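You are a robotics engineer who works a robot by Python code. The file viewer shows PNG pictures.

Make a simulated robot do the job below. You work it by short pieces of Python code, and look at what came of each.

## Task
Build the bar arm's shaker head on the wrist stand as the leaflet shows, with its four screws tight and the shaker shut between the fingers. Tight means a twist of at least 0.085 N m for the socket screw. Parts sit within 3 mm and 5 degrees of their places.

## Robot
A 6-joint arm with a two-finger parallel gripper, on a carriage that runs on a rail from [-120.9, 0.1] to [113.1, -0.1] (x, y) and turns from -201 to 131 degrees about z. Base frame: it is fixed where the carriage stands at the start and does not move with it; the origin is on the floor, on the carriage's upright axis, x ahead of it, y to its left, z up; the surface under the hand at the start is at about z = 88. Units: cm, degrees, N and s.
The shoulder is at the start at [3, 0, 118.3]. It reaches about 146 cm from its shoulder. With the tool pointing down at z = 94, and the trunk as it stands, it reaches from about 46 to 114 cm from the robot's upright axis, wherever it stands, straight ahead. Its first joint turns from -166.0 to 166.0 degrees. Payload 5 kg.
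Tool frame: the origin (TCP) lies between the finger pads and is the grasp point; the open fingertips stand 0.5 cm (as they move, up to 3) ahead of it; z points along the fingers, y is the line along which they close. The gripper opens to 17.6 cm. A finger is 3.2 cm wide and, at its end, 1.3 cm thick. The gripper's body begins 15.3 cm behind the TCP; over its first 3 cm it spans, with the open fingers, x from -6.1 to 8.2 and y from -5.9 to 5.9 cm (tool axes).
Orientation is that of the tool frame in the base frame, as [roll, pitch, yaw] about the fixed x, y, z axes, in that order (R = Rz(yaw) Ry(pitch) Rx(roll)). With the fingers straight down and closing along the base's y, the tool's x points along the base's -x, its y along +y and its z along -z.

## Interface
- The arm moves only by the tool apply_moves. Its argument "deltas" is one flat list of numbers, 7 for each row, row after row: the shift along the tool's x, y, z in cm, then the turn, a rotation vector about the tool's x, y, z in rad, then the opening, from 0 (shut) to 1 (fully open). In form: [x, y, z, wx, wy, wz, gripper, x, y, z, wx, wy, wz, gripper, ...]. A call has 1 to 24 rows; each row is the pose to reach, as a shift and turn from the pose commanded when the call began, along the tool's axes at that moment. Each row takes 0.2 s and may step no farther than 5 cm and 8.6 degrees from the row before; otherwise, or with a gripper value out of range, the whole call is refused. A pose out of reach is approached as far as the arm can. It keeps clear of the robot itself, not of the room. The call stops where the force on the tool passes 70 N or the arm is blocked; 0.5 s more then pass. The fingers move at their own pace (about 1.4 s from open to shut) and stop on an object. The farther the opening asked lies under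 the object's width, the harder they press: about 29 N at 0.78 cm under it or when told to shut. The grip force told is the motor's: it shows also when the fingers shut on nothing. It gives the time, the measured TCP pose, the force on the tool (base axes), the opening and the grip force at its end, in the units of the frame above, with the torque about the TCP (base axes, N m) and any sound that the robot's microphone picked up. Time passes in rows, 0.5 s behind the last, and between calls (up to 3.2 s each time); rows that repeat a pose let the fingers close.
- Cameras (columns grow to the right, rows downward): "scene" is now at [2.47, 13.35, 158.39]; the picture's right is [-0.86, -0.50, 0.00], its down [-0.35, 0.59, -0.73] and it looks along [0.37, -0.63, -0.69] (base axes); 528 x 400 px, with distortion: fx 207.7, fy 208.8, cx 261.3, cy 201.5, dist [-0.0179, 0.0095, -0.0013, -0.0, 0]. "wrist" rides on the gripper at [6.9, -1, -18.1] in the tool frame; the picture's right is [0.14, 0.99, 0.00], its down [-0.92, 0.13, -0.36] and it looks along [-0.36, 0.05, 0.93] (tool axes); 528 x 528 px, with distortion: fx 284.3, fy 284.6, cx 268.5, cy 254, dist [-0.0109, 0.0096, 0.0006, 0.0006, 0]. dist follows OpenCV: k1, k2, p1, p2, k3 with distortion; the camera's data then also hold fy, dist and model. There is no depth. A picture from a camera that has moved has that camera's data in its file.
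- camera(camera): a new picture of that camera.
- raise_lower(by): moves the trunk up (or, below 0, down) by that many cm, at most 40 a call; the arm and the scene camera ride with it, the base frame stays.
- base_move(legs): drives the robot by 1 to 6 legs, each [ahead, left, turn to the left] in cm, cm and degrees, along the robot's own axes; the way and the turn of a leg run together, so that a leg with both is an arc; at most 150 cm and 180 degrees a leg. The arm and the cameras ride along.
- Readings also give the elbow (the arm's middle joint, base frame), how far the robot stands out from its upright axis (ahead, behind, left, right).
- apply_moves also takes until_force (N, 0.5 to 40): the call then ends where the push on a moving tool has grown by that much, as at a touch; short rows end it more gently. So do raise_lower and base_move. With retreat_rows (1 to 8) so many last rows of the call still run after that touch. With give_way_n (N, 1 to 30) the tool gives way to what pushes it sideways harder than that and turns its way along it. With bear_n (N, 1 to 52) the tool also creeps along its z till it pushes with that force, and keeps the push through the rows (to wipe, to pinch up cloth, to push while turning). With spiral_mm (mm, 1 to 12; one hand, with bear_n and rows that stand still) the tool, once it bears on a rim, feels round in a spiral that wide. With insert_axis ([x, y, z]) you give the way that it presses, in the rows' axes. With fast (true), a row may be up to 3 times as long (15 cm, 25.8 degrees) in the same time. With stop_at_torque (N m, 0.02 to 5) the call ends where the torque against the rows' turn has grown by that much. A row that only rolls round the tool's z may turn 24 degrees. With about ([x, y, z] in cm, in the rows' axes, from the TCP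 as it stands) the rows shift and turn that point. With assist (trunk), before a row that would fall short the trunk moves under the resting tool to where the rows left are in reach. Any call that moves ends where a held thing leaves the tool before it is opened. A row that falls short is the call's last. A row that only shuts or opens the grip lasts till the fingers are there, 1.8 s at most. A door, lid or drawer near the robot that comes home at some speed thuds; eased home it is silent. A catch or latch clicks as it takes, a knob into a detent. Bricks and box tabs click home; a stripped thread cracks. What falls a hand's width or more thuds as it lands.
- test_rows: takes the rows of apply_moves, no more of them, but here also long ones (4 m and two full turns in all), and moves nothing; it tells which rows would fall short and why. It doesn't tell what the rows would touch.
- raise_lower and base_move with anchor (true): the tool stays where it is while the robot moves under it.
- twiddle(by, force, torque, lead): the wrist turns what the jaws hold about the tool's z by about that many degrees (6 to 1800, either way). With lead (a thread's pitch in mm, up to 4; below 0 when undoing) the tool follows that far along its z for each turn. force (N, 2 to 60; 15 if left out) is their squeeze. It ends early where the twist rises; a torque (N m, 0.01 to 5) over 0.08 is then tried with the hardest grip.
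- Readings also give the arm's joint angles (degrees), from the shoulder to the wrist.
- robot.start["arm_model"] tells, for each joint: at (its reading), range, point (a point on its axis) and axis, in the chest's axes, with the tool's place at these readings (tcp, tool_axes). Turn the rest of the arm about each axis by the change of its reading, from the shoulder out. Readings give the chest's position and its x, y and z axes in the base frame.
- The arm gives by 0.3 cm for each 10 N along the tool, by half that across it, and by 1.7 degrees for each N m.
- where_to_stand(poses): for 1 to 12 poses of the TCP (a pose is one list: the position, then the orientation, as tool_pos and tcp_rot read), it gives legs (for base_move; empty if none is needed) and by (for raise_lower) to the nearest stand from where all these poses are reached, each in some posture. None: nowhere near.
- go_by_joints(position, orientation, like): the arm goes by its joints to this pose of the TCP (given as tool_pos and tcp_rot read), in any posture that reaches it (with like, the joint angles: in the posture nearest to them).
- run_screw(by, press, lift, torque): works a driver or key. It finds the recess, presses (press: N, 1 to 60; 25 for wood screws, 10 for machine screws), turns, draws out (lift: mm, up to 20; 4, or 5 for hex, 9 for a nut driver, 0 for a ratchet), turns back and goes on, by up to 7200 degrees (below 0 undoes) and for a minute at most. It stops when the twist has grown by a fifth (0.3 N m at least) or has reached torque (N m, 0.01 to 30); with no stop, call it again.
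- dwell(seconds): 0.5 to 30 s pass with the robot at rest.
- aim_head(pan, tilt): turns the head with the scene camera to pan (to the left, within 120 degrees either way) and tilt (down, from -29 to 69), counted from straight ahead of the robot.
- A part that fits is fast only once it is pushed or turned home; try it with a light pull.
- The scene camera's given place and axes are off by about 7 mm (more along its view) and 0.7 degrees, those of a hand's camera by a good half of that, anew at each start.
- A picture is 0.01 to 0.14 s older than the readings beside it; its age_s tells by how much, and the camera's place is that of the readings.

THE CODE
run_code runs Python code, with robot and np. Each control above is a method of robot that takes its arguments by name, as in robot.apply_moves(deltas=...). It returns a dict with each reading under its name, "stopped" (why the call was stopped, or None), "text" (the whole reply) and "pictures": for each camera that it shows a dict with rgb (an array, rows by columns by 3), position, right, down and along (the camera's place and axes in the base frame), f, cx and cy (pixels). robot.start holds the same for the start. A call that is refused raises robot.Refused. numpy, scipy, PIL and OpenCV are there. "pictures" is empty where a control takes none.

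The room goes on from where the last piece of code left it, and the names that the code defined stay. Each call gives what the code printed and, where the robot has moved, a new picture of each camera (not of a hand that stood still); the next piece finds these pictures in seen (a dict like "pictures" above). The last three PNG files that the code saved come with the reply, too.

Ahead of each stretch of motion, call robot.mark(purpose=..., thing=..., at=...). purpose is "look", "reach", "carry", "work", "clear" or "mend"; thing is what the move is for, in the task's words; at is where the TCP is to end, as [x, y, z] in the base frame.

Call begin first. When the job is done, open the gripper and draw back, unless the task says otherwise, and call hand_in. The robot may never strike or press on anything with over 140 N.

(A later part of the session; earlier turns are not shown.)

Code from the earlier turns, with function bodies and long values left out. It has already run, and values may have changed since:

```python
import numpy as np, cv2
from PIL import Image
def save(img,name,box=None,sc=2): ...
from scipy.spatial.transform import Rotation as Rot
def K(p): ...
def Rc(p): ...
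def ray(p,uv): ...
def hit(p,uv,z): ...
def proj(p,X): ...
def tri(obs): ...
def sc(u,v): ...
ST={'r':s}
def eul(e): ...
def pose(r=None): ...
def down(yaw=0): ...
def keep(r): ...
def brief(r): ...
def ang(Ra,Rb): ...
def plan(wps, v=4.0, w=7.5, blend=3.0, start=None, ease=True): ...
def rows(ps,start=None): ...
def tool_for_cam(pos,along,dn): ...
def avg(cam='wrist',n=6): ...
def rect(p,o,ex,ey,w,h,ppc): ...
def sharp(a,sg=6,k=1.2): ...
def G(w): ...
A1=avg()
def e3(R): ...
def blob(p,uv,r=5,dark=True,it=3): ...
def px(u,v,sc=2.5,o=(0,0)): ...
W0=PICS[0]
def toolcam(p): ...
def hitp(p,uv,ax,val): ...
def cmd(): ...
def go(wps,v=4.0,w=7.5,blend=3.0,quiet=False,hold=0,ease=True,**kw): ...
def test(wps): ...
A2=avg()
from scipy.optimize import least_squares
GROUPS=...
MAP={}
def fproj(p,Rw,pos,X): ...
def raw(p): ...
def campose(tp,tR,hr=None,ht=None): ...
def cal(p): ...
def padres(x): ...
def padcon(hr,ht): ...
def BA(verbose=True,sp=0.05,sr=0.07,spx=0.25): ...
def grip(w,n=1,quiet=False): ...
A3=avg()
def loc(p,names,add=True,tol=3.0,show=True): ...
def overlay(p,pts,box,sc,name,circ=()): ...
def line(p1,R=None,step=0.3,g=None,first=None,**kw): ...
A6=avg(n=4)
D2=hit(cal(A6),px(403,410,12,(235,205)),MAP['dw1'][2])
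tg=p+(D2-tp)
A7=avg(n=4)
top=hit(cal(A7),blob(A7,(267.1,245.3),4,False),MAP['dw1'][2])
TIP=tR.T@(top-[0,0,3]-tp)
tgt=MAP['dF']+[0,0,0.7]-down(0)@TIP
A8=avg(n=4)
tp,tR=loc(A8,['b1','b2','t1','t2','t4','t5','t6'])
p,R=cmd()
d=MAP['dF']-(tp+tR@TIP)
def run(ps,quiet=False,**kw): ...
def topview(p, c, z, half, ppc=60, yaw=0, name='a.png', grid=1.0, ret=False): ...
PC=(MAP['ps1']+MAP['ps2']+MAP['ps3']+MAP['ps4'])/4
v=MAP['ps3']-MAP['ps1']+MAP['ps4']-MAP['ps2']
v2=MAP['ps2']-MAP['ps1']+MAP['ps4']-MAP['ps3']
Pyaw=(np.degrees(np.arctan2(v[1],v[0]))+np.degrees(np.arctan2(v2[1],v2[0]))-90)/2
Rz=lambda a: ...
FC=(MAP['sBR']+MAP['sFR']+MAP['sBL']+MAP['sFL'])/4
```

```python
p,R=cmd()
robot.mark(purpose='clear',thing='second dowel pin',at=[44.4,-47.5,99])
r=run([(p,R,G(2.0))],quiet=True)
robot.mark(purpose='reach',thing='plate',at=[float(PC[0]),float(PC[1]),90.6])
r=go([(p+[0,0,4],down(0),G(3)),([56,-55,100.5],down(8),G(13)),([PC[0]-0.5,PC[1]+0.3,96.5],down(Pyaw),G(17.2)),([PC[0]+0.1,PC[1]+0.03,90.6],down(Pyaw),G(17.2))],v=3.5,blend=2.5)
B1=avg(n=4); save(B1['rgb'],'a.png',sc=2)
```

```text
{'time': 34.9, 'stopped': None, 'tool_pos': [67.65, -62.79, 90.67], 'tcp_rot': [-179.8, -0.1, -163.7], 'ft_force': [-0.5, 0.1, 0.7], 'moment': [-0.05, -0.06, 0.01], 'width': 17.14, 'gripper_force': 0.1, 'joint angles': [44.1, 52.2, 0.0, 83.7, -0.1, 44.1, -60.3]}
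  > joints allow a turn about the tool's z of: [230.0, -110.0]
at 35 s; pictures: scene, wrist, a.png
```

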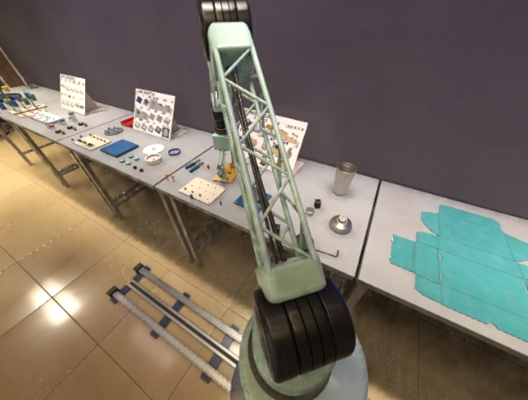

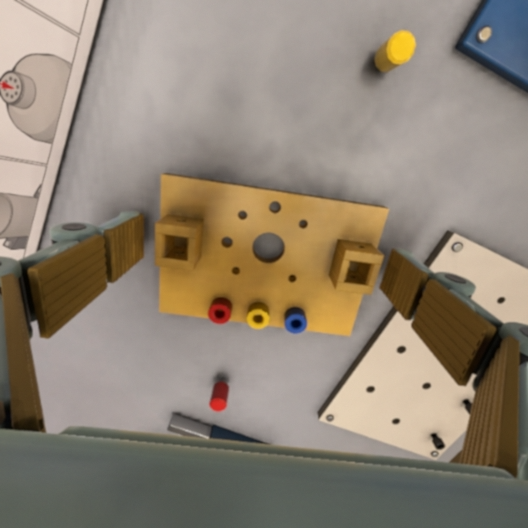

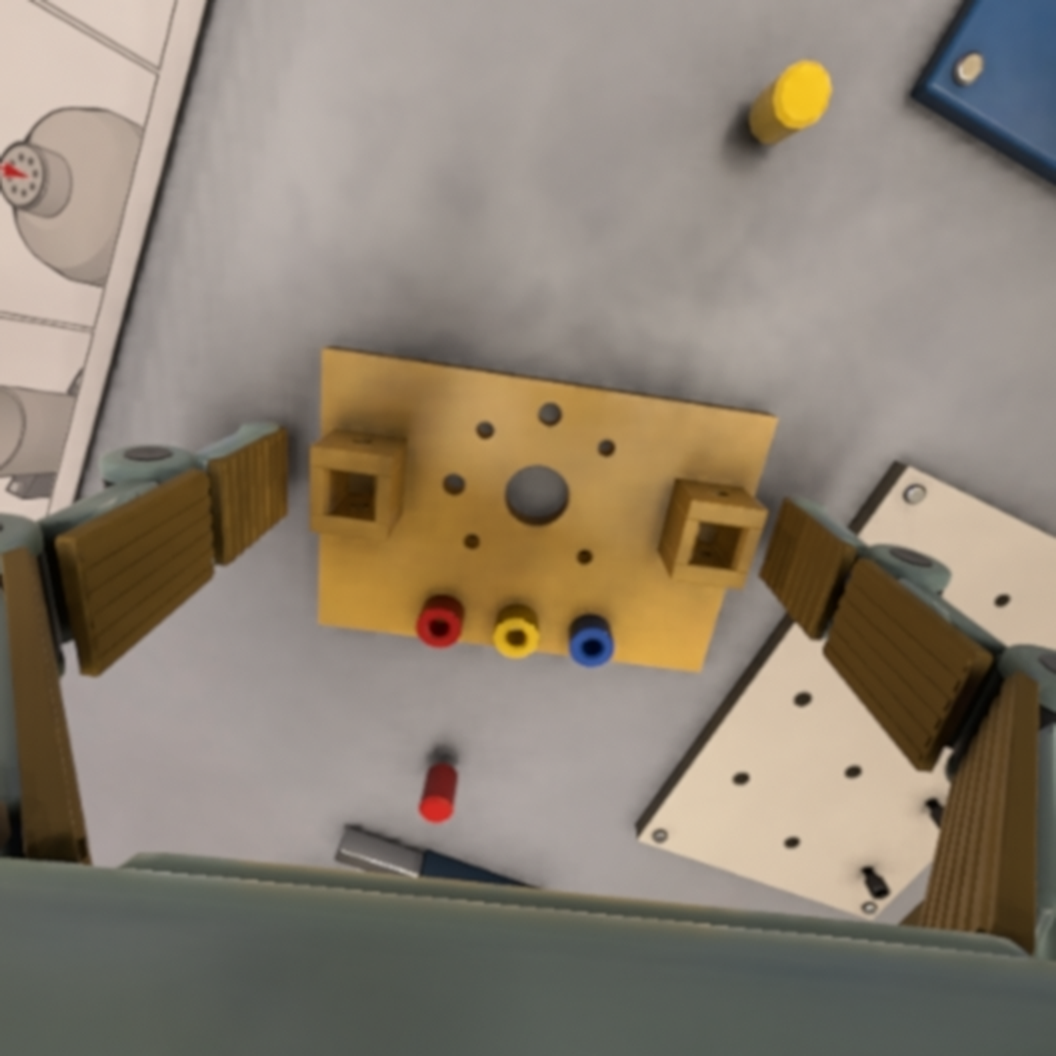

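```python
PLATE=['pdF','pdR','ps1','ps2','ps3','ps4']
for n,uv in dict(t2=(802,699),t3=(741,778),t5=(1002,600)).items(): pass
tp,tR=loc(B1,PLATE+['t2','t3','t5','b4','tb1'])
BA(1)
PC=(MAP['ps1']+MAP['ps2']+MAP['ps3']+MAP['ps4'])/4; v=MAP['ps3']-MAP['ps1']+MAP['ps4']-MAP['ps2']; v2=MAP['ps2']-MAP['ps1']+MAP['ps4']-MAP['ps3']
Pyaw=(np.degrees(np.arctan2(v[1],v[0]))+np.degrees(np.arctan2(v2[1],v2[0]))-90)/2; print(PC,Pyaw); PR=Rz(Pyaw-90); PC0=PC.copy()
tp,tR=B1['fit']; print('plate in tool',tR.T@(PC-tp))
topview(B1,PC,PC[2]+2.5,(9.5,8),60,Pyaw-90,'a.png')
# front faces of the sockets
ims=[rect(cal(B1),PC+PR@np.array([sx*6.2-2,-1.5,3.2]),PR[:,0],np.array([0,0,-1.]),4,4,120) for sx in(-1,1)]
im=np.hstack(ims).copy()
for k in range(0,4): cv2.line(im,(0,int((3.2-k)*120)),(20,int((3.2-k)*120)),(255,0,0),1)
Image.fromarray(sharp(im,10,1.5)).save('b.png')
save(B1['rgb'],'c.png',box=(145,200,225,280),sc=11)
```

```text
fit [ 67.57 -62.73  90.68] [-179.92   -0.01 -163.69] d [-0.06  0.08 -0.06] {'pdF': 0.22, 'pdR': 0.38, 'ps1': 0.23, 'ps2': 0.04, 'ps3': 0.24, 'ps4': 0.04, 't2': 0.12, 't3': 0.11, 't5': 0.14, 'b4': 0.87, 'tb1': 1.37}
he rot [-0.2 -0.3 -0.4] +- [0.09 0.07 0.07] t [ 0.28 -0.06  0.15] +- [0.03 0.04 0.05]
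0 26 [-0.    0.01  0.03] [ 0.03 -0.02  0.  ] rms 0.1 worst tb2 [0.38 0.  ]
1 22 [0.   0.02 0.02] [ 0.   -0.   -0.01] rms 0.07 worst pdR [0.04 0.17]
2 5 [ 0.   -0.   -0.01] [-0.    0.01  0.01] rms 0.04 worst t1 [ 0.09 -0.02]
3 6 [ 0.01 -0.02 -0.01] [ 0.   -0.01 -0.06] rms 0.06 worst b1 [0.13 0.07]
4 13 [-0.01 -0.01 -0.04] [-0.01 -0.01 -0.  ] rms 0.05 worst t2 [-0.05 -0.12]
5 10 [-0.   -0.08  0.01] [-0.03 -0.01  0.07] rms 0.12 worst t3 [-0.41  0.05]
6 7 [-0.01 -0.    0.01] [ 0.    0.01 -0.  ] rms 0.04 worst t4 [-0.08  0.05]
7 7 [0.06 0.02 0.01] [-0.  0. -0.] rms 0.07 worst t3 [ 0.17 -0.01]
8 9 [-0.05  0.05 -0.02] [0.01 0.01 0.02] rms 0.06 worst ps3 [ 0.11 -0.07]
[ 67.67 -62.61  88.69] 16.076546682878664
plate in tool [-0.12  0.12  2.03]
at 35 s; pictures: a.png, b.png, c.png
```

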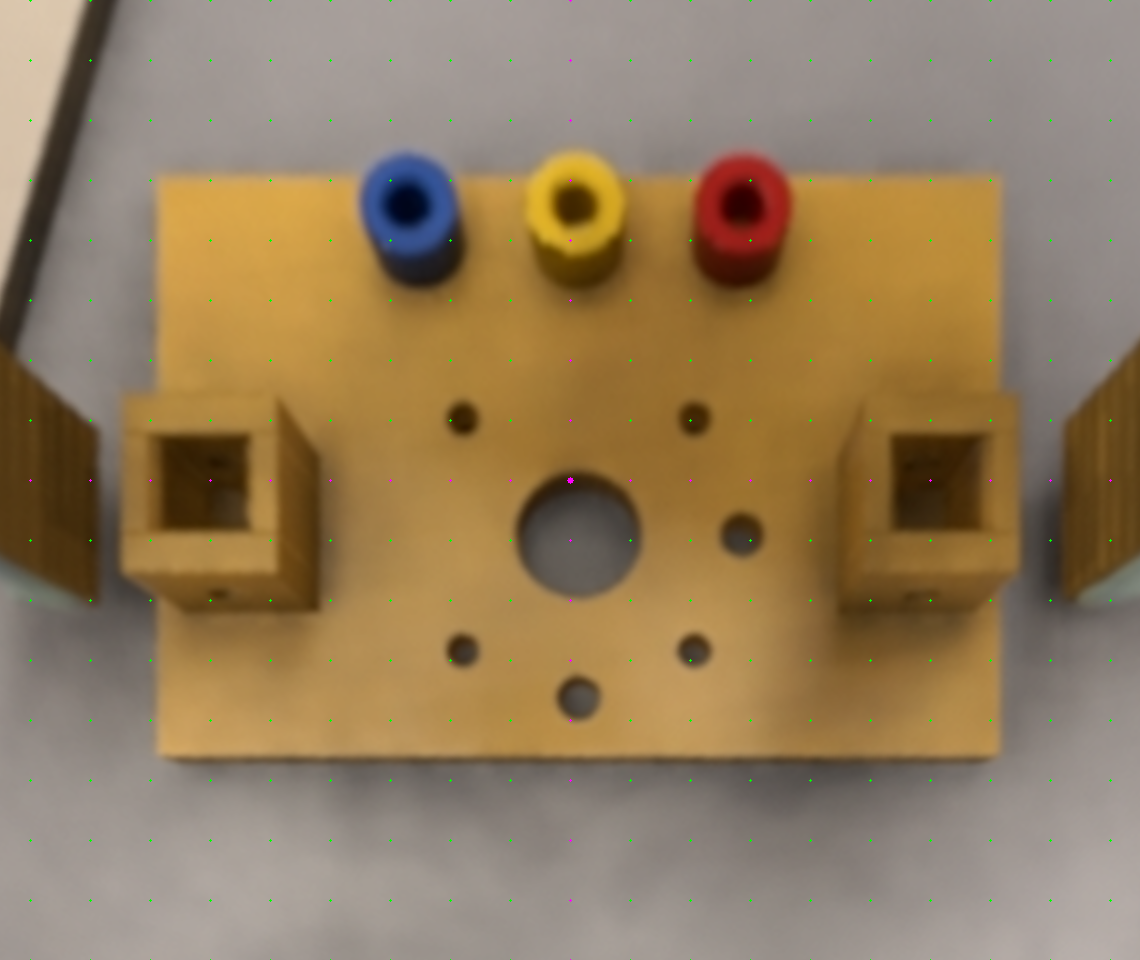

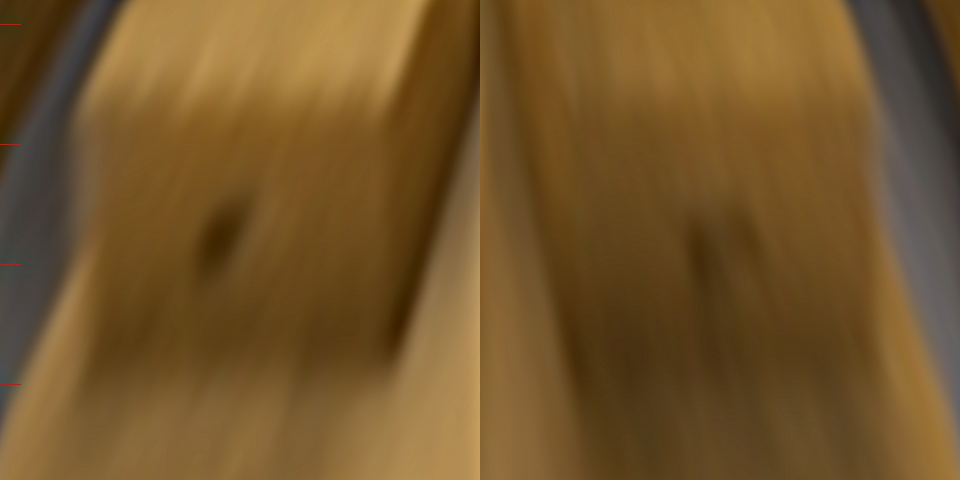

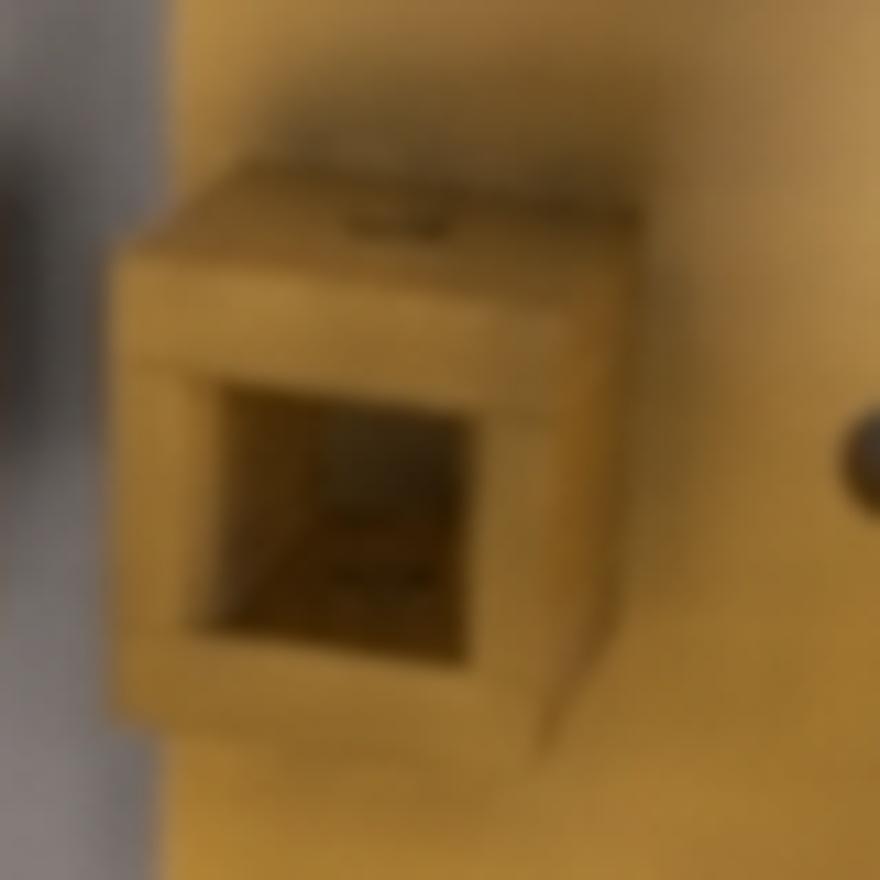

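```python
PLOC={n:PR.T@(MAP[n]-PC) for n in PLATE}
def fitplate(p,c0,R0,names=PLATE,tilt=0.5,tol=4):
    q=cal(p); L=[]
    for it in range(2):
        L=[]
        for n in names:
            X=c0+R0@PLOC[n]; uv=proj(q,X)[0]; d=(X-q['position'])@q['along']; b=blob(p,uv,(0.4 if 'd' in n else 0.3)*284/d*1.35+1,True,5)
            if np.linalg.norm(b-uv)<tol: L.append((n,b))
        X=np.array([PLOC[n] for n,b in L]);U=np.array([b for n,b in L]); Rw=Rc(q)
        def res(x): return np.r_[((fproj(q,Rw,q['position'],c0+x[:3]+X@(Rot.from_rotvec(x[3:]).as_matrix()@R0).T)-U)/0.15).ravel(),x[2]/0.1,x[3:5]/np.radians(tilt)]
        s_=least_squares(res,np.zeros(6),loss='soft_l1',x_scale='jac'); c0=c0+s_.x[:3]; R0=Rot.from_rotvec(s_.x[3:]).as_matrix()@R0
    print('plate',c0,e3(R0),'res',np.abs(s_.fun[:2*len(L)]).max()*0.15,len(L)); return c0,R0
p,R=cmd()
r=run([(p+[0.05,0.12,0],R,G(16.5))],quiet=True); r=grip(13.5)
B2=avg(n=4); tp,tR=loc(B2,['t2','t3','t5','b4'],add=False); c,Rp=fitplate(B2,PC,PR)
HC=tR.T@(c-tp); HR=tR.T@Rp; print(HC)
save(B2['rgb'],'a.png',sc=2)
```

```text
{'time': 36.3, 'stopped': None, 'tool_pos': [67.71, -62.66, 90.67], 'tcp_rot': [-179.8, -0.1, -163.7], 'ft_force': [0.6, 2.1, 2.2], 'moment': [0.52, 0.11, 0.02], 'width': 15.0, 'gripper_force': 28.3, 'joint angles': [44.0, 52.1, 0.0, 83.9, -0.2, 43.9, -60.2]}
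  > mean force: [-0.31, 0.12, 0.34]
  > joints allow a turn about the tool's z of: [230.0, -110.0]
fit [ 67.66 -62.62  90.63] [-179.89   -0.01 -163.58] d [-0.04  0.03 -0.03] {'t2': 0.04, 't3': 0.19, 't5': 0.17, 'b4': 0.08}
plate [ 67.7  -62.59  88.67] [  0.26  -0.25 -73.81] res 0.16360677569304016 6
[-0.05  0.02  1.96]
at 36 s; pictures: scene, wrist, a.png
```

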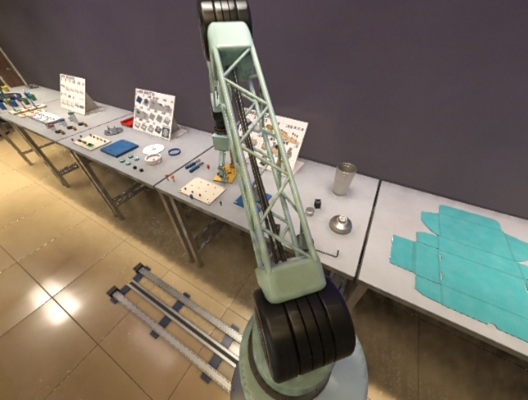

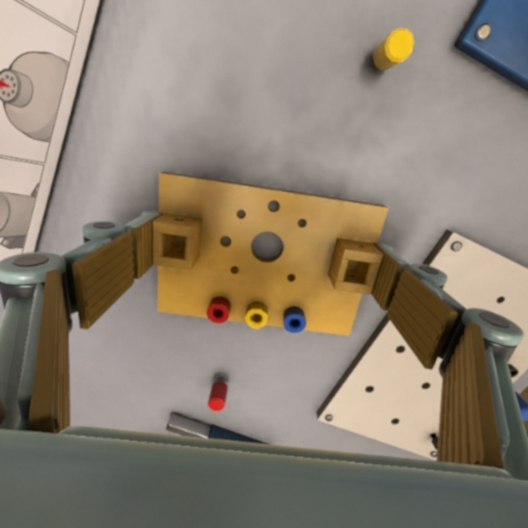

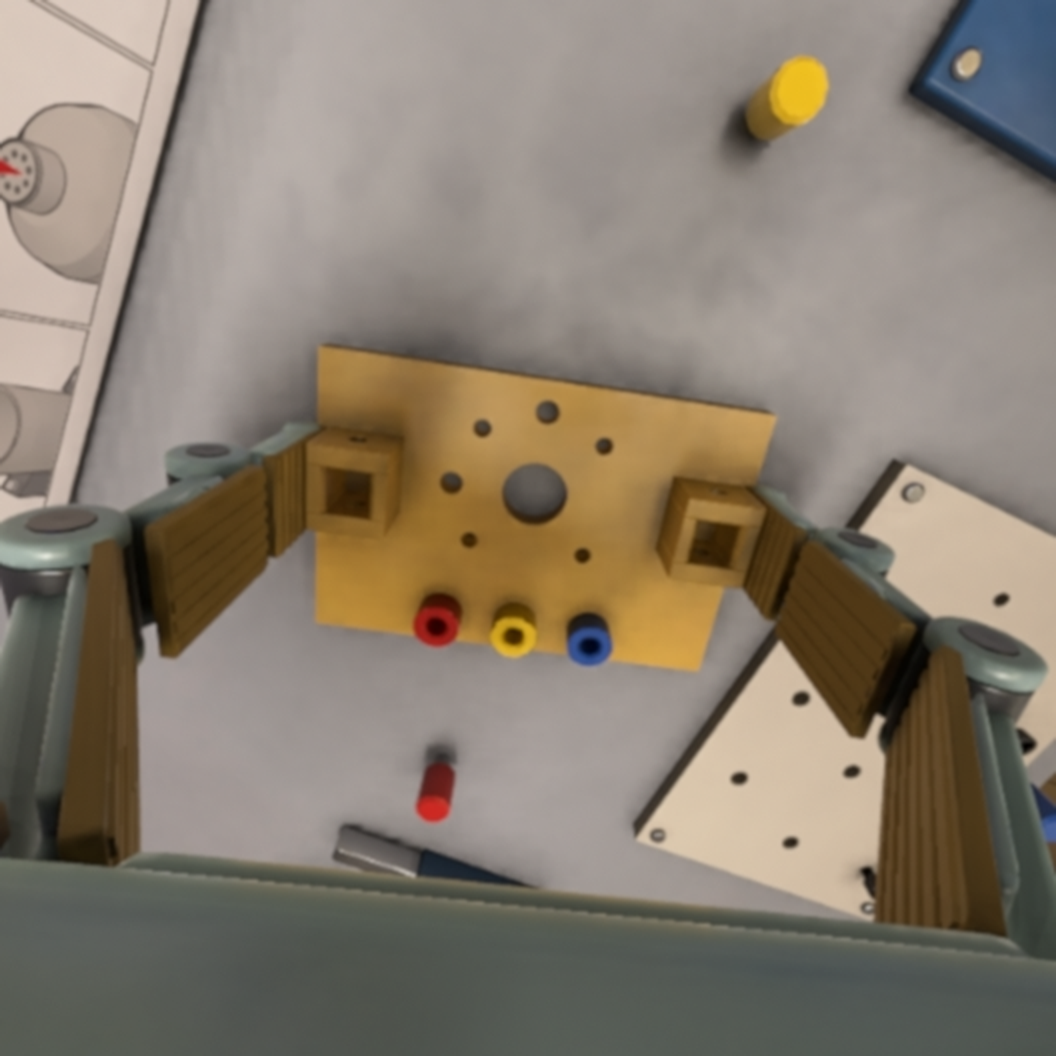

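```python
FC=(MAP['sBR']+MAP['sFR']+MAP['sBL']+MAP['sFL'])/4
v=MAP['sBR']-MAP['sFR']+MAP['sBL']-MAP['sFL']; v2=MAP['sBR']-MAP['sBL']+MAP['sFR']-MAP['sFL']
Fyaw=((np.degrees(np.arctan2(v[1],v[0]))-90)%360+np.degrees(np.arctan2(v2[1],v2[0]))%360)/2; print(FC,Fyaw); FR=Rz(Fyaw)
RT=down(Pyaw+(Fyaw-360-(Pyaw-90)))
tgt=FC+[0,0,0.8+1.25+0.5]-RT@HC; print(tgt,e3(RT))
robot.mark(purpose='carry',thing='plate',at=[float(tgt[0]),float(tgt[1]),95.4])
p,R=cmd()
r=go([(p+[0,0,7.5],down(Pyaw-8),None),((p+tgt)/2+[0,0,6.5],down(-45),None),(tgt+[0.3,0,1.8],RT,None),(tgt+[0.1,0.1,0],RT,None)],v=3.0,w=8,blend=1.5)
B3=avg(n=4); save(B3['rgb'],'a.png',sc=2)
```

```text
[ 44.41 -50.65  92.67] 179.98270958751579
[ 44.39 -50.6   97.19] [-180.      0.     89.98]
{'time': 40.1, 'stopped': None, 'tool_pos': [44.5, -50.67, 97.26], 'tcp_rot': [-179.8, 0.0, 90.2], 'ft_force': [0.2, 0.5, -5.1], 'moment': [0.04, 0.03, -0.01], 'width': 15.0, 'gripper_force': 28.7, 'joint angles': [50.6, 33.4, 0.0, 118.7, -0.4, 28.0, 39.6]}
  > joints allow a turn about the tool's z of: [130.0, -210.0]
at 40 s; pictures: scene, wrist, a.png
```

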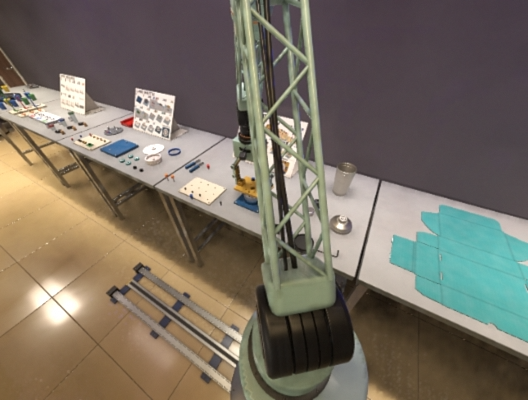

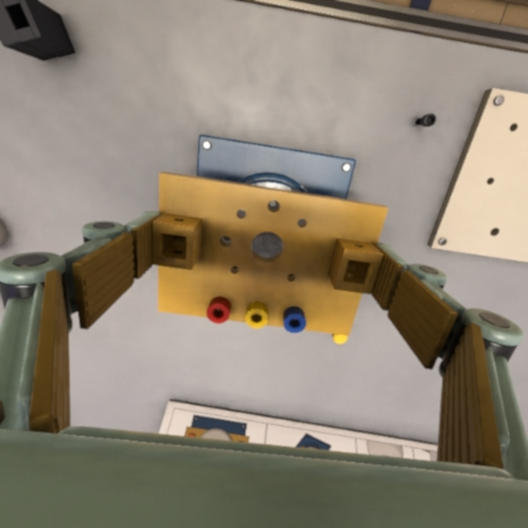

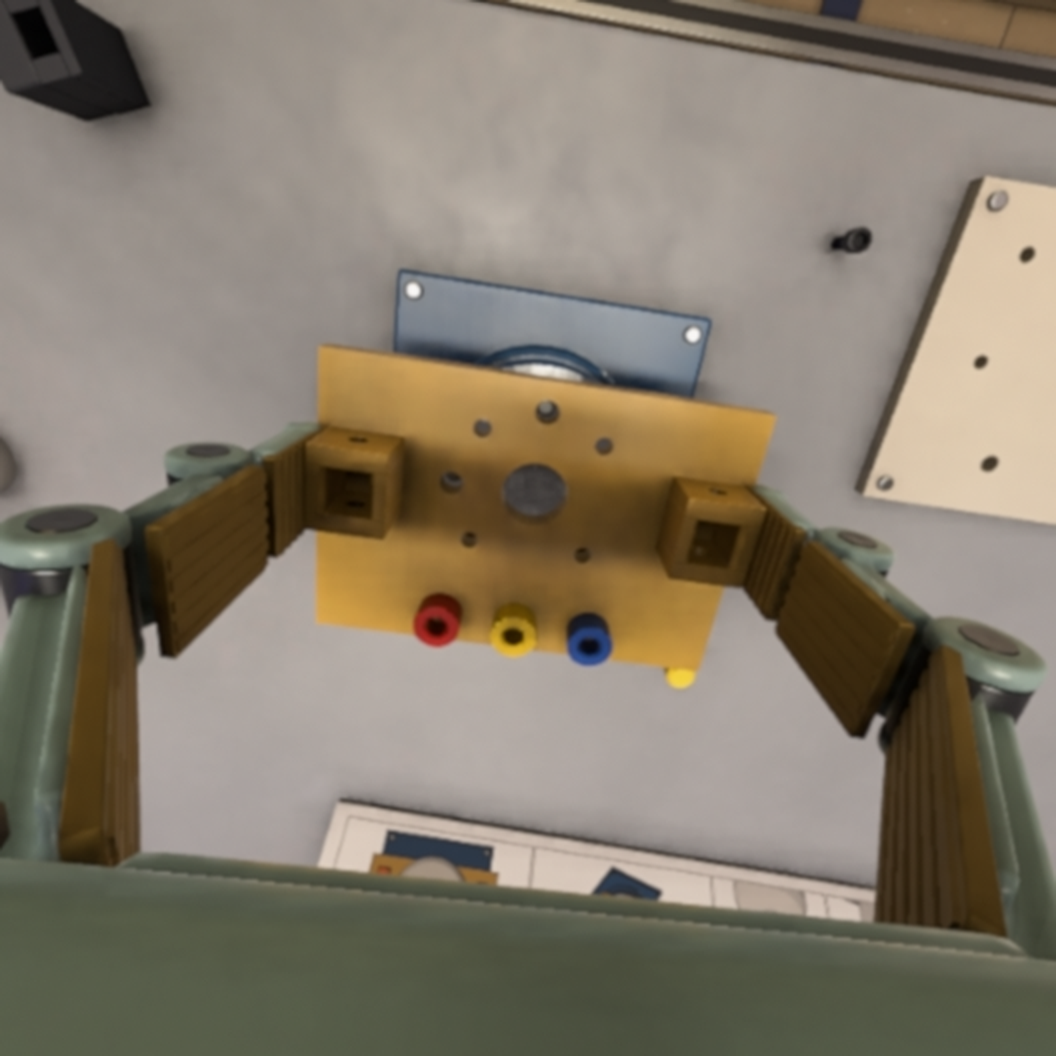

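```python
tp,tR=loc(B3,['b2','b3','t1','t4','t5'],add=False,tol=5)
for n,uv,rr,dk in [('b2',(413,290),4.3,False),('b3',(693,335),4.3,False),('t1',(989,464),6,True),('t4',(981,362),5,True),('t5',(1027,255),5.5,True)]:
    print(n,proj(cal(B3),MAP[n]),blob(B3,px(*uv,2),rr,dk))
```

```text
fit [ 44.46 -50.57  97.22] [-179.81    0.03   90.12] d [-0.04  0.05  0.01] {'b2': 0.12, 'b3': 0.07, 't1': 0.06, 't5': 0.01}
b2 [[206.02 144.46]] [206.13 144.59]
b3 [[346.24 166.98]] [346.13 167.01]
t1 [[494.33 231.47]] [494.37 231.42]
t4 [[541.93 188.84]] [489.95 180.57]
t5 [[489.95 180.58]] [513.16 126.88]
at 40 s; pictures: none, as the robot has not moved
```

```python
tp,tR=loc(B3,['b2','b3','t1','t5','t6']); BA(0)
FC=(MAP['sBR']+MAP['sFR']+MAP['sBL']+MAP['sFL'])/4
tp,tR=B3['fit']
tp2,tR2=loc(B2,['t2','t3','t5','b4'],add=False)
c,Rp=fitplate(B3,tp+tR@HC,tR@HR,tilt=0.15)
dd=[MAP[a]-(c+Rp@(PLOC[b]-[0,0,0.8])) for a,b in(('dF','pdF'),('dR','pdR'))]; print(FC,dd)
overlay(B3,[],(205,185,325,295),8,'a.png',[(MAP['dF']+[0,0,1.25],0.3),(MAP['dR']+[0,0,1.25],0.3)]+[(c+Rp@PLOC[n],0.38,(255,0,0)) for n in('pdF','pdR')])
```

```text
fit [ 44.46 -50.57  97.22] [-179.81    0.04   90.12] d [-0.04  0.05  0.01] {'b2': 0.15, 'b3': 0.09, 't1': 0.04, 't5': 0.06, 't6': 0.12}
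he rot [-0.18 -0.3  -0.41] +- [0.08 0.06 0.06] t [ 0.28 -0.06  0.15] +- [0.03 0.04 0.05]
fit [ 67.65 -62.64  90.65] [-179.88   -0.02 -163.61] d [-0.06  0.01 -0.01] {'t2': 0.04, 't3': 0.18, 't5': 0.1, 'b4': 0.06}
plate [ 44.5  -50.68  95.11] [  0.02  -0.35 179.93] res 1.7852567000659576 6
[ 44.42 -50.67  92.68] [array([-0.11,  0.03, -1.63]), array([-0.07,  0.02, -1.65])]
at 40 s; pictures: a.png
```

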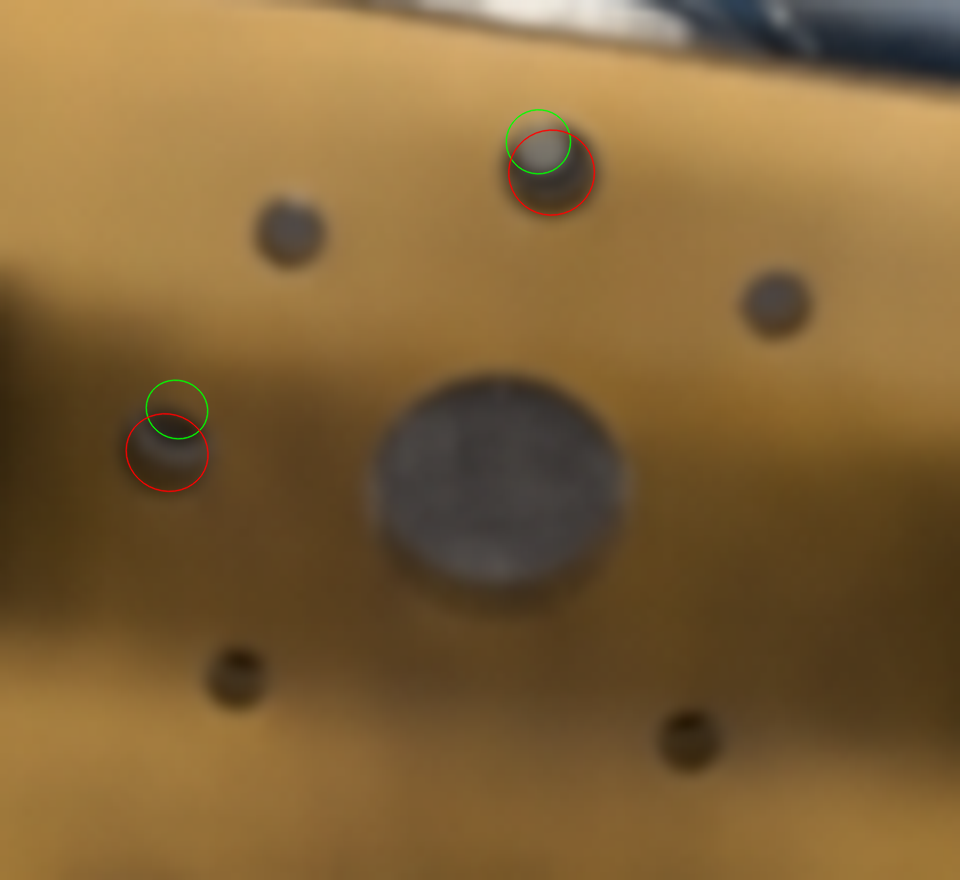

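```python
c2,Rp2=fitplate(B2,PC,PR,tilt=0.05); HC=tR2.T@(c2-tp2); HR=tR2.T@Rp2
c,Rp=tp+tR@HC,tR@HR; print(c,e3(Rp))
dd=np.array([MAP[a]-(c+Rp@(PLOC[b]-[0,0,0.8])) for a,b in(('dF','pdF'),('dR','pdR'))]); print(dd)
d=dd.mean(0); d[2]=0; p,R=cmd(); R=Rz(-0.1)@R
r=line(p+d+[0,0,-2.3],R,first=p+d+[0,0,-0.15],step=0.2,until_force=9)
```

```text
plate [ 67.69 -62.62  88.7 ] [  0.01  -0.01 -73.78] res 0.20974711523075487 6
[ 44.49 -50.64  95.27] [  0.07  -0.07 179.97]
[[-0.1  -0.02 -1.78]
 [-0.06 -0.02 -1.79]]
{'time': 42.9, 'stopped': "stopped in row 11: the force on the tool changed by as much as was asked; the commanded pose now lies on the row's line, as far along as the tool got", 'tool_pos': [44.34, -50.63, 95.59], 'tcp_rot': [-179.9, 0.1, 90.2], 'ft_force': [-0.4, 0.5, -5.0], 'moment': [0.05, 0.0, -0.06], 'width': 15.0, 'gripper_force': 28.8, 'joint angles': [50.7, 34.7, 0.0, 119.2, -0.2, 26.1, 39.3]}
  > joints allow a turn about the tool's z of: [130.0, -210.0]
  > stopped in row 11: the force on the tool changed by as much as was asked; the commanded pose now lies on the row's line, as far along as the tool got
at 43 s; pictures: scene, wrist
```

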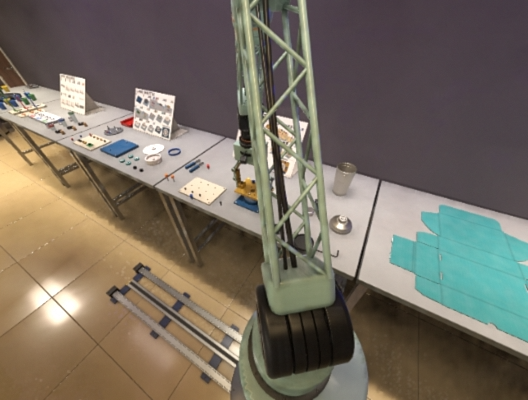

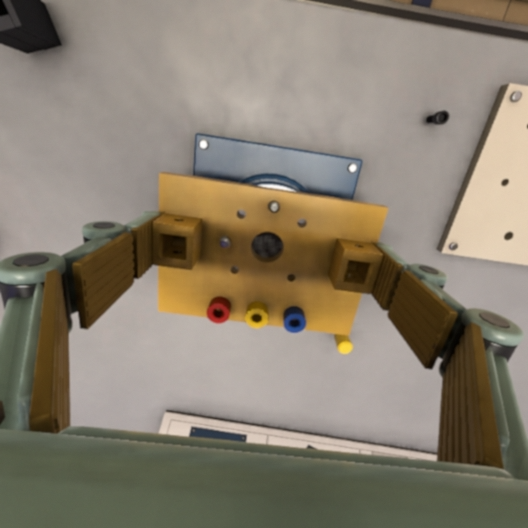

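```python
p,R=cmd()
r=run([(p+[0,0,-0.25],R,ST['g']),(p+[0,0,-0.4],R,ST['g']),(p+[0,0,-0.4],R,ST['g'])])
B4=avg(n=6); tp,tR=loc(B4,['b2','b3','t1','t5','t6']); print('plate',tp+tR@HC,e3(tR@HR))
overlay(B4,[],(205,185,325,295),8,'a.png',[(MAP[n]+[0,0,h],0.33,col) for n in('dF','dR') for h,col in((0.8,(255,0,0)),(1.25,(0,255,0)))])
def crops(L,half=14,sc=14,name='b.png'):
    ims=[];O=[]
    for p,X in L:
        uv=proj(cal(p),X)[0].round().astype(int); o=np.clip(uv-half,0,528-2*half); O.append(o)
        ims.append(np.array(Image.fromarray(p['rgb'][o[1]:o[1]+2*half,o[0]:o[0]+2*half]).resize((2*half*sc,)*2,Image.LANCZOS)))
    n=min(len(ims),4); ims+=[np.zeros_like(ims[0])]*(-len(ims)%n)
    Image.fromarray(np.vstack([np.hstack(ims[i:i+n]) for i in range(0,len(ims),n)])).save(name)
    S=2*half*sc
    def f(u,v):
        k=int(u//S)+n*int(v//S); return (cal(L[k][0]),px(u%S,v%S,sc,O[k]))
    return f
X=tri([(cal(A1),px(834,570)),(cal(B3),px(855,240,2))])[0]; print(X)
cf=crops([(A1,X),(B3,X),(B4,X),(W0,X)]+[(q,[68.92,-39.2,89.5]) for q in(A2,A3,A6,W0)]+[(q,[78.92,-39.2,89.5]) for q in(A1,B1,A8,W0)],half=14,sc=12)
```

```text
{'time': 43.6, 'stopped': None, 'tool_pos': [44.33, -50.64, 95.57], 'tcp_rot': [180.0, 0.1, 90.2], 'ft_force': [0.6, 1.5, 6.1], 'moment': [0.28, -0.54, 0.06], 'width': 15.0, 'gripper_force': 28.8, 'joint angles': [50.7, 34.7, 0.0, 119.2, -0.3, 25.9, 39.4]}
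  > joints allow a turn about the tool's z of: [130.0, -210.0]
fit [ 44.37 -50.69  95.56] [179.9    0.11  90.12] d [0.06 0.04 0.01] {'b2': 0.12, 'b3': 0.05, 't1': 0.08, 't5': 0.07}
plate [ 44.39 -50.74  93.61] [  0.14   0.21 179.96]
[ 56.04 -39.88  89.57]
at 44 s; pictures: scene, wrist, a.png, b.png
```

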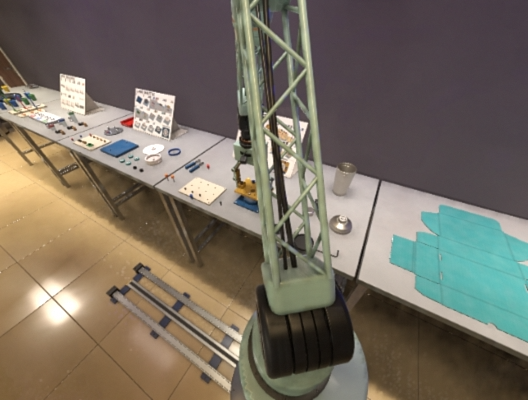

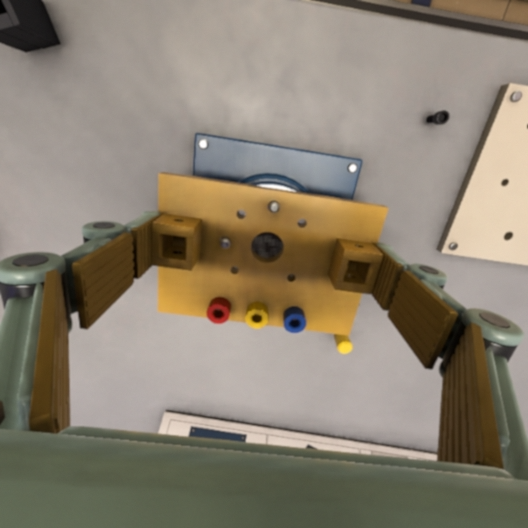

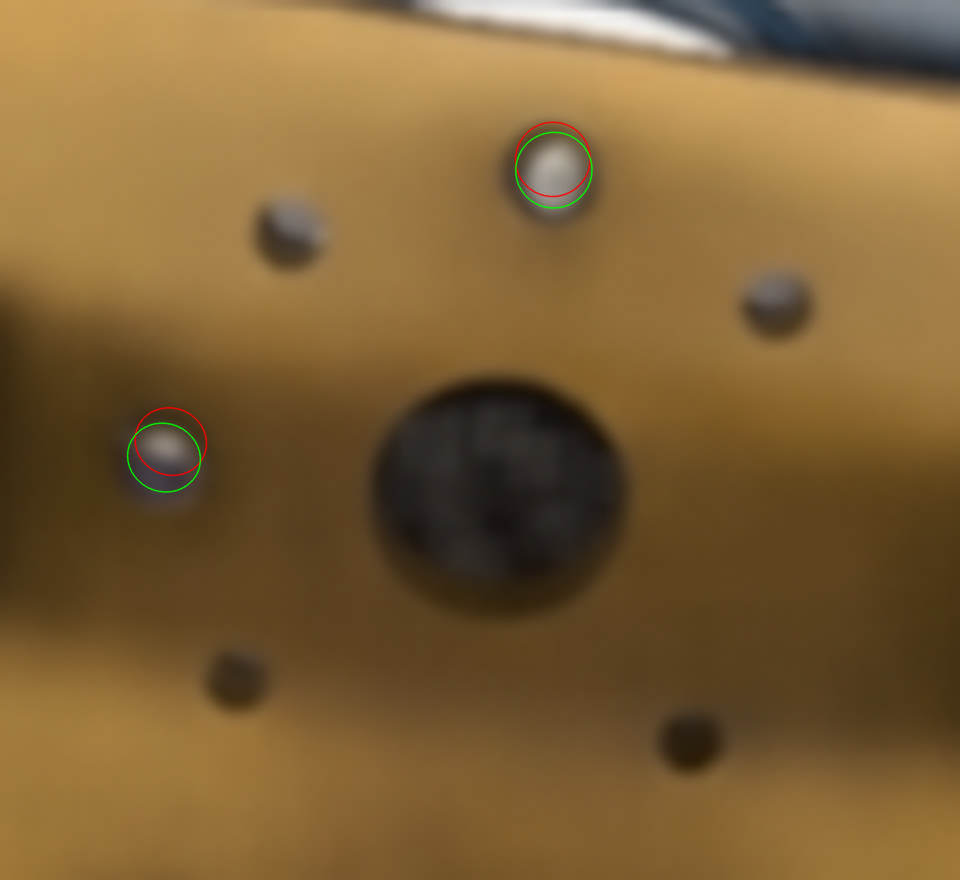

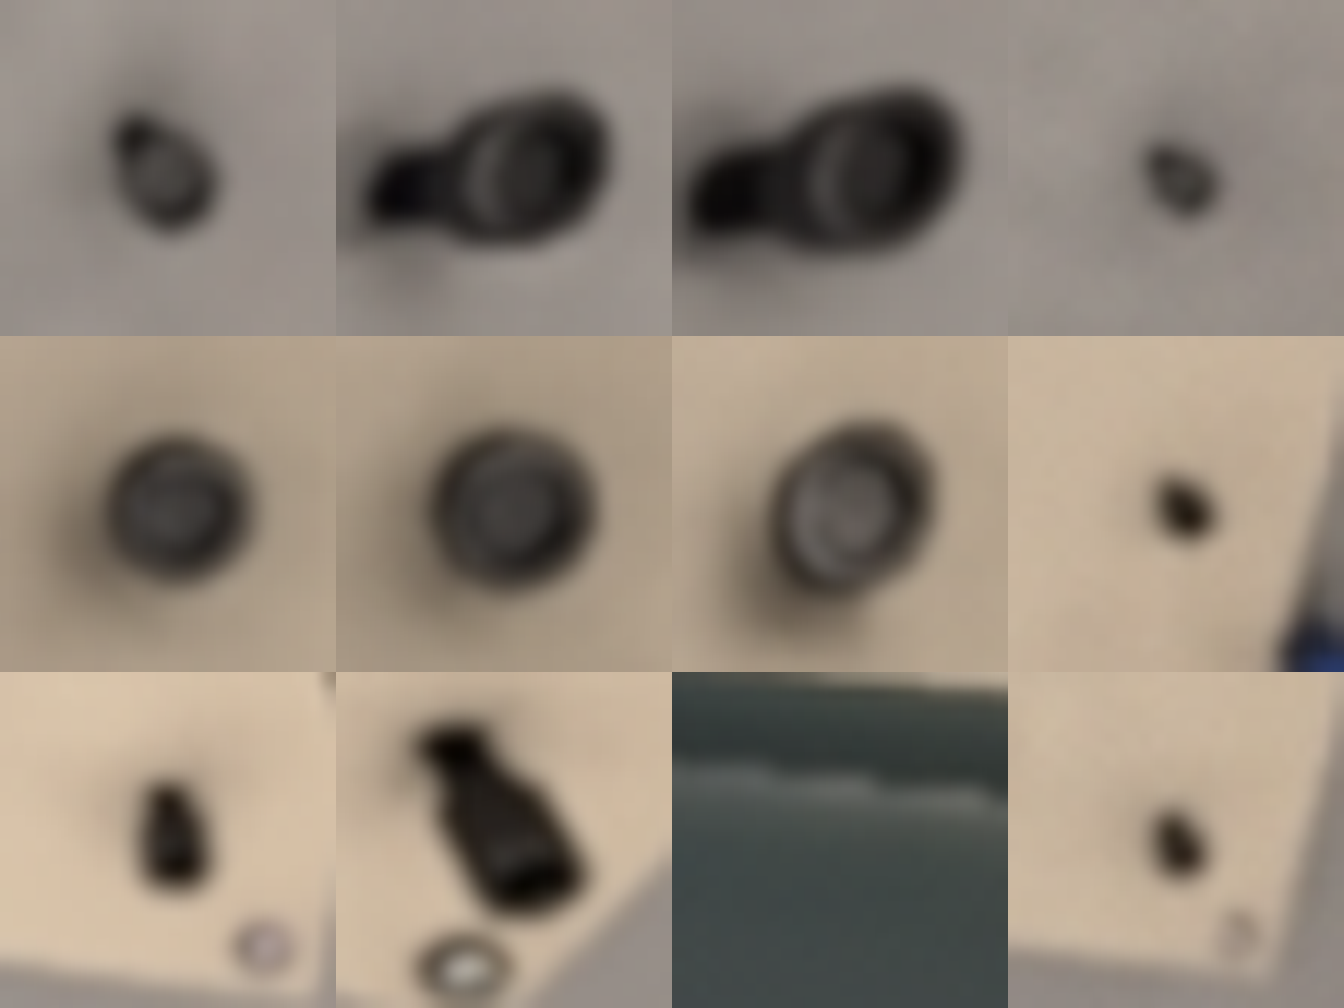

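```python
from scipy.spatial import ConvexHull
from scipy.optimize import minimize
def ring(c,r,R=np.eye(3),n=32):
    a=np.linspace(0,2*np.pi,n,endpoint=False); return np.array(c)+(r*np.stack([np.cos(a),np.sin(a),0*a],1))@R.T
def sil(q,solids,o,shape,ss=8,sg=1.0):
    m=np.zeros((shape[0]*ss,shape[1]*ss),np.uint8); Rw=Rc(q)
    for P in solids:
        uv=(fproj(q,Rw,q['position'],P)-o+0.5)*ss-0.5; h=cv2.convexHull((uv*16).round().astype(np.int32)); cv2.fillConvexPoly(m,h,255,cv2.LINE_AA,4)
    m=cv2.resize(m.astype(np.float32)/255,(shape[1],shape[0]),interpolation=cv2.INTER_AREA); return cv2.GaussianBlur(m,(0,0),sg)
def silfit(views,model,x0,prior,half=14,sg=0.9,chan=None,name='b.png',sc=10):
    D=[]
    for p in views:
        q=cal(p); P=np.vstack(model(np.array(x0))); uv=proj(q,P); o=np.floor(uv.min(0)-5).astype(int).clip(0); e=np.ceil(uv.max(0)+6).astype(int).clip(0,528)
        D.append((q,o,p['rgb'][o[1]:e[1],o[0]:e[0]].astype(float)))
    def res(x):
        out=[]
        for q,o,im in D:
            m=sil(q,model(x),o,im.shape[:2],sg=sg); g=im.mean(2) if chan is None else chan(im); yy,xx=np.mgrid[:g.shape[0],:g.shape[1]]
            A=np.stack([m,1-m,(1-m)*xx,(1-m)*yy],-1).reshape(-1,4); c=np.linalg.lstsq(A,g.ravel(),rcond=None)[0]; out.append((A@c-g.ravel())/12)
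        return np.concatenate(out+[(x-x0)/prior])
    x0=np.array(x0,float); prior=np.array(prior,float)
    def jac(x):
        J=[]
        for i in range(len(x)):
            h=np.zeros(len(x)); h[i]=min(0.02,prior[i]) if prior[i]<1.01 else 0.3; J.append((res(x+h)-res(x-h))/(2*h[i]))
        return np.array(J).T
    x=least_squares(res,x0,jac=jac,max_nfev=25).x
    if name:
        ims=[]
        for q,o,im in D:
            I=np.array(Image.fromarray(im.astype(np.uint8)).resize((im.shape[1]*sc,im.shape[0]*sc),Image.LANCZOS))
            for P in model(x):
                uv=(proj(q,P)-o+.5)*sc-.5; cv2.polylines(I,[cv2.convexHull((uv*16).round().astype(np.int32))],True,(0,255,0),1,cv2.LINE_AA,4)
            ims.append(I)
        H=max(i.shape[0] for i in ims); Image.fromarray(np.hstack([np.pad(i,((0,H-i.shape[0]),(0,4),(0,0))) for i in ims])).save(name)
    return x
def cyl(x,y,z0,z1,r): return np.vstack([ring([x,y,z0],r),ring([x,y,z1],r)])
def screwm(x): return [cyl(x[0],x[1],x[2]-x[4],x[2],x[5]),cyl(x[0],x[1],x[3],x[2]-x[4],x[6])]
xs=silfit([A1,B3,B4,W0],screwm,[56.04,-39.88,89.9,87.85,0.5,0.425,0.25],[1,1,1,1,0.2,0.1,0.1]); print(xs)
xt=silfit([A1,B1,W0],screwm,[78.92,-39.2,90.0,88.68,0.5,0.425,0.25],[0.05,0.05,1,0.03,0.2,0.1,0.1],name='c.png'); print(xt)
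print(MAP['t6'],MAP['t5'],MAP['t4'],MAP['t1'],MAP['t3'])
```

```text
[ 56.14 -39.85  89.81  87.8    0.61   0.45   0.34]
[ 78.94 -39.18  89.76  88.62   0.59   0.41   0.32]
[ 63.93 -39.17  88.61] [ 63.93 -43.67  88.6 ] [ 68.93 -43.67  88.61] [ 66.42 -48.17  88.61] [ 76.44 -48.17  88.61]
at 44 s; pictures: b.png, c.png
```

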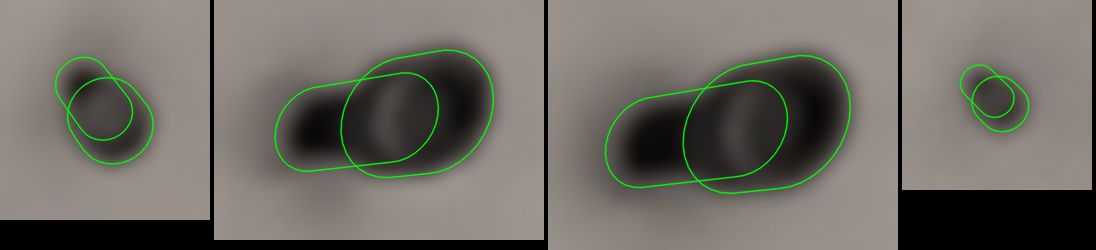

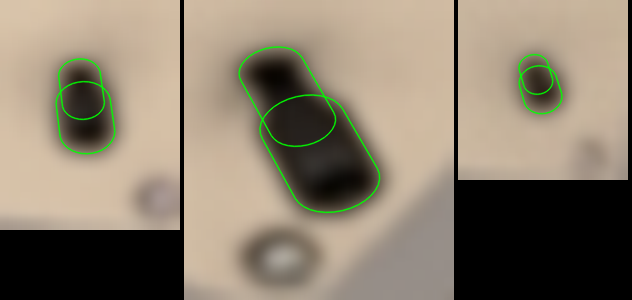

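```python
def toolview(p):
    q=dict(p); Rw,pos=campose(np.zeros(3),np.eye(3)); q['position']=pos; q['right'],q['down'],q['along']=Rw.T; return q
for nm,pp,xx in (('a.png',A3,1.55),('b.png',B4,1.55)):
    y0=-5 if pp is A3 else -14
    im=rect(toolview(pp),np.array([xx,y0,-6.]),np.array([0,1.,0]),np.array([0,0,1.]),10,10,90).copy()
    for i in range(11):
        for j in range(11): cv2.circle(im,(i*90,j*90),3 if j==6 else 2,(255,0,0) if j==6 or (i==5 and pp is A3) else (0,255,0),-1)
    Image.fromarray(im).save(nm)
S2=avg('scene',8); save(S2['rgb'],'c.png',box=(222,140,272,210),sc=14)
```

```text
at 45 s; pictures: a.png, b.png, c.png
```

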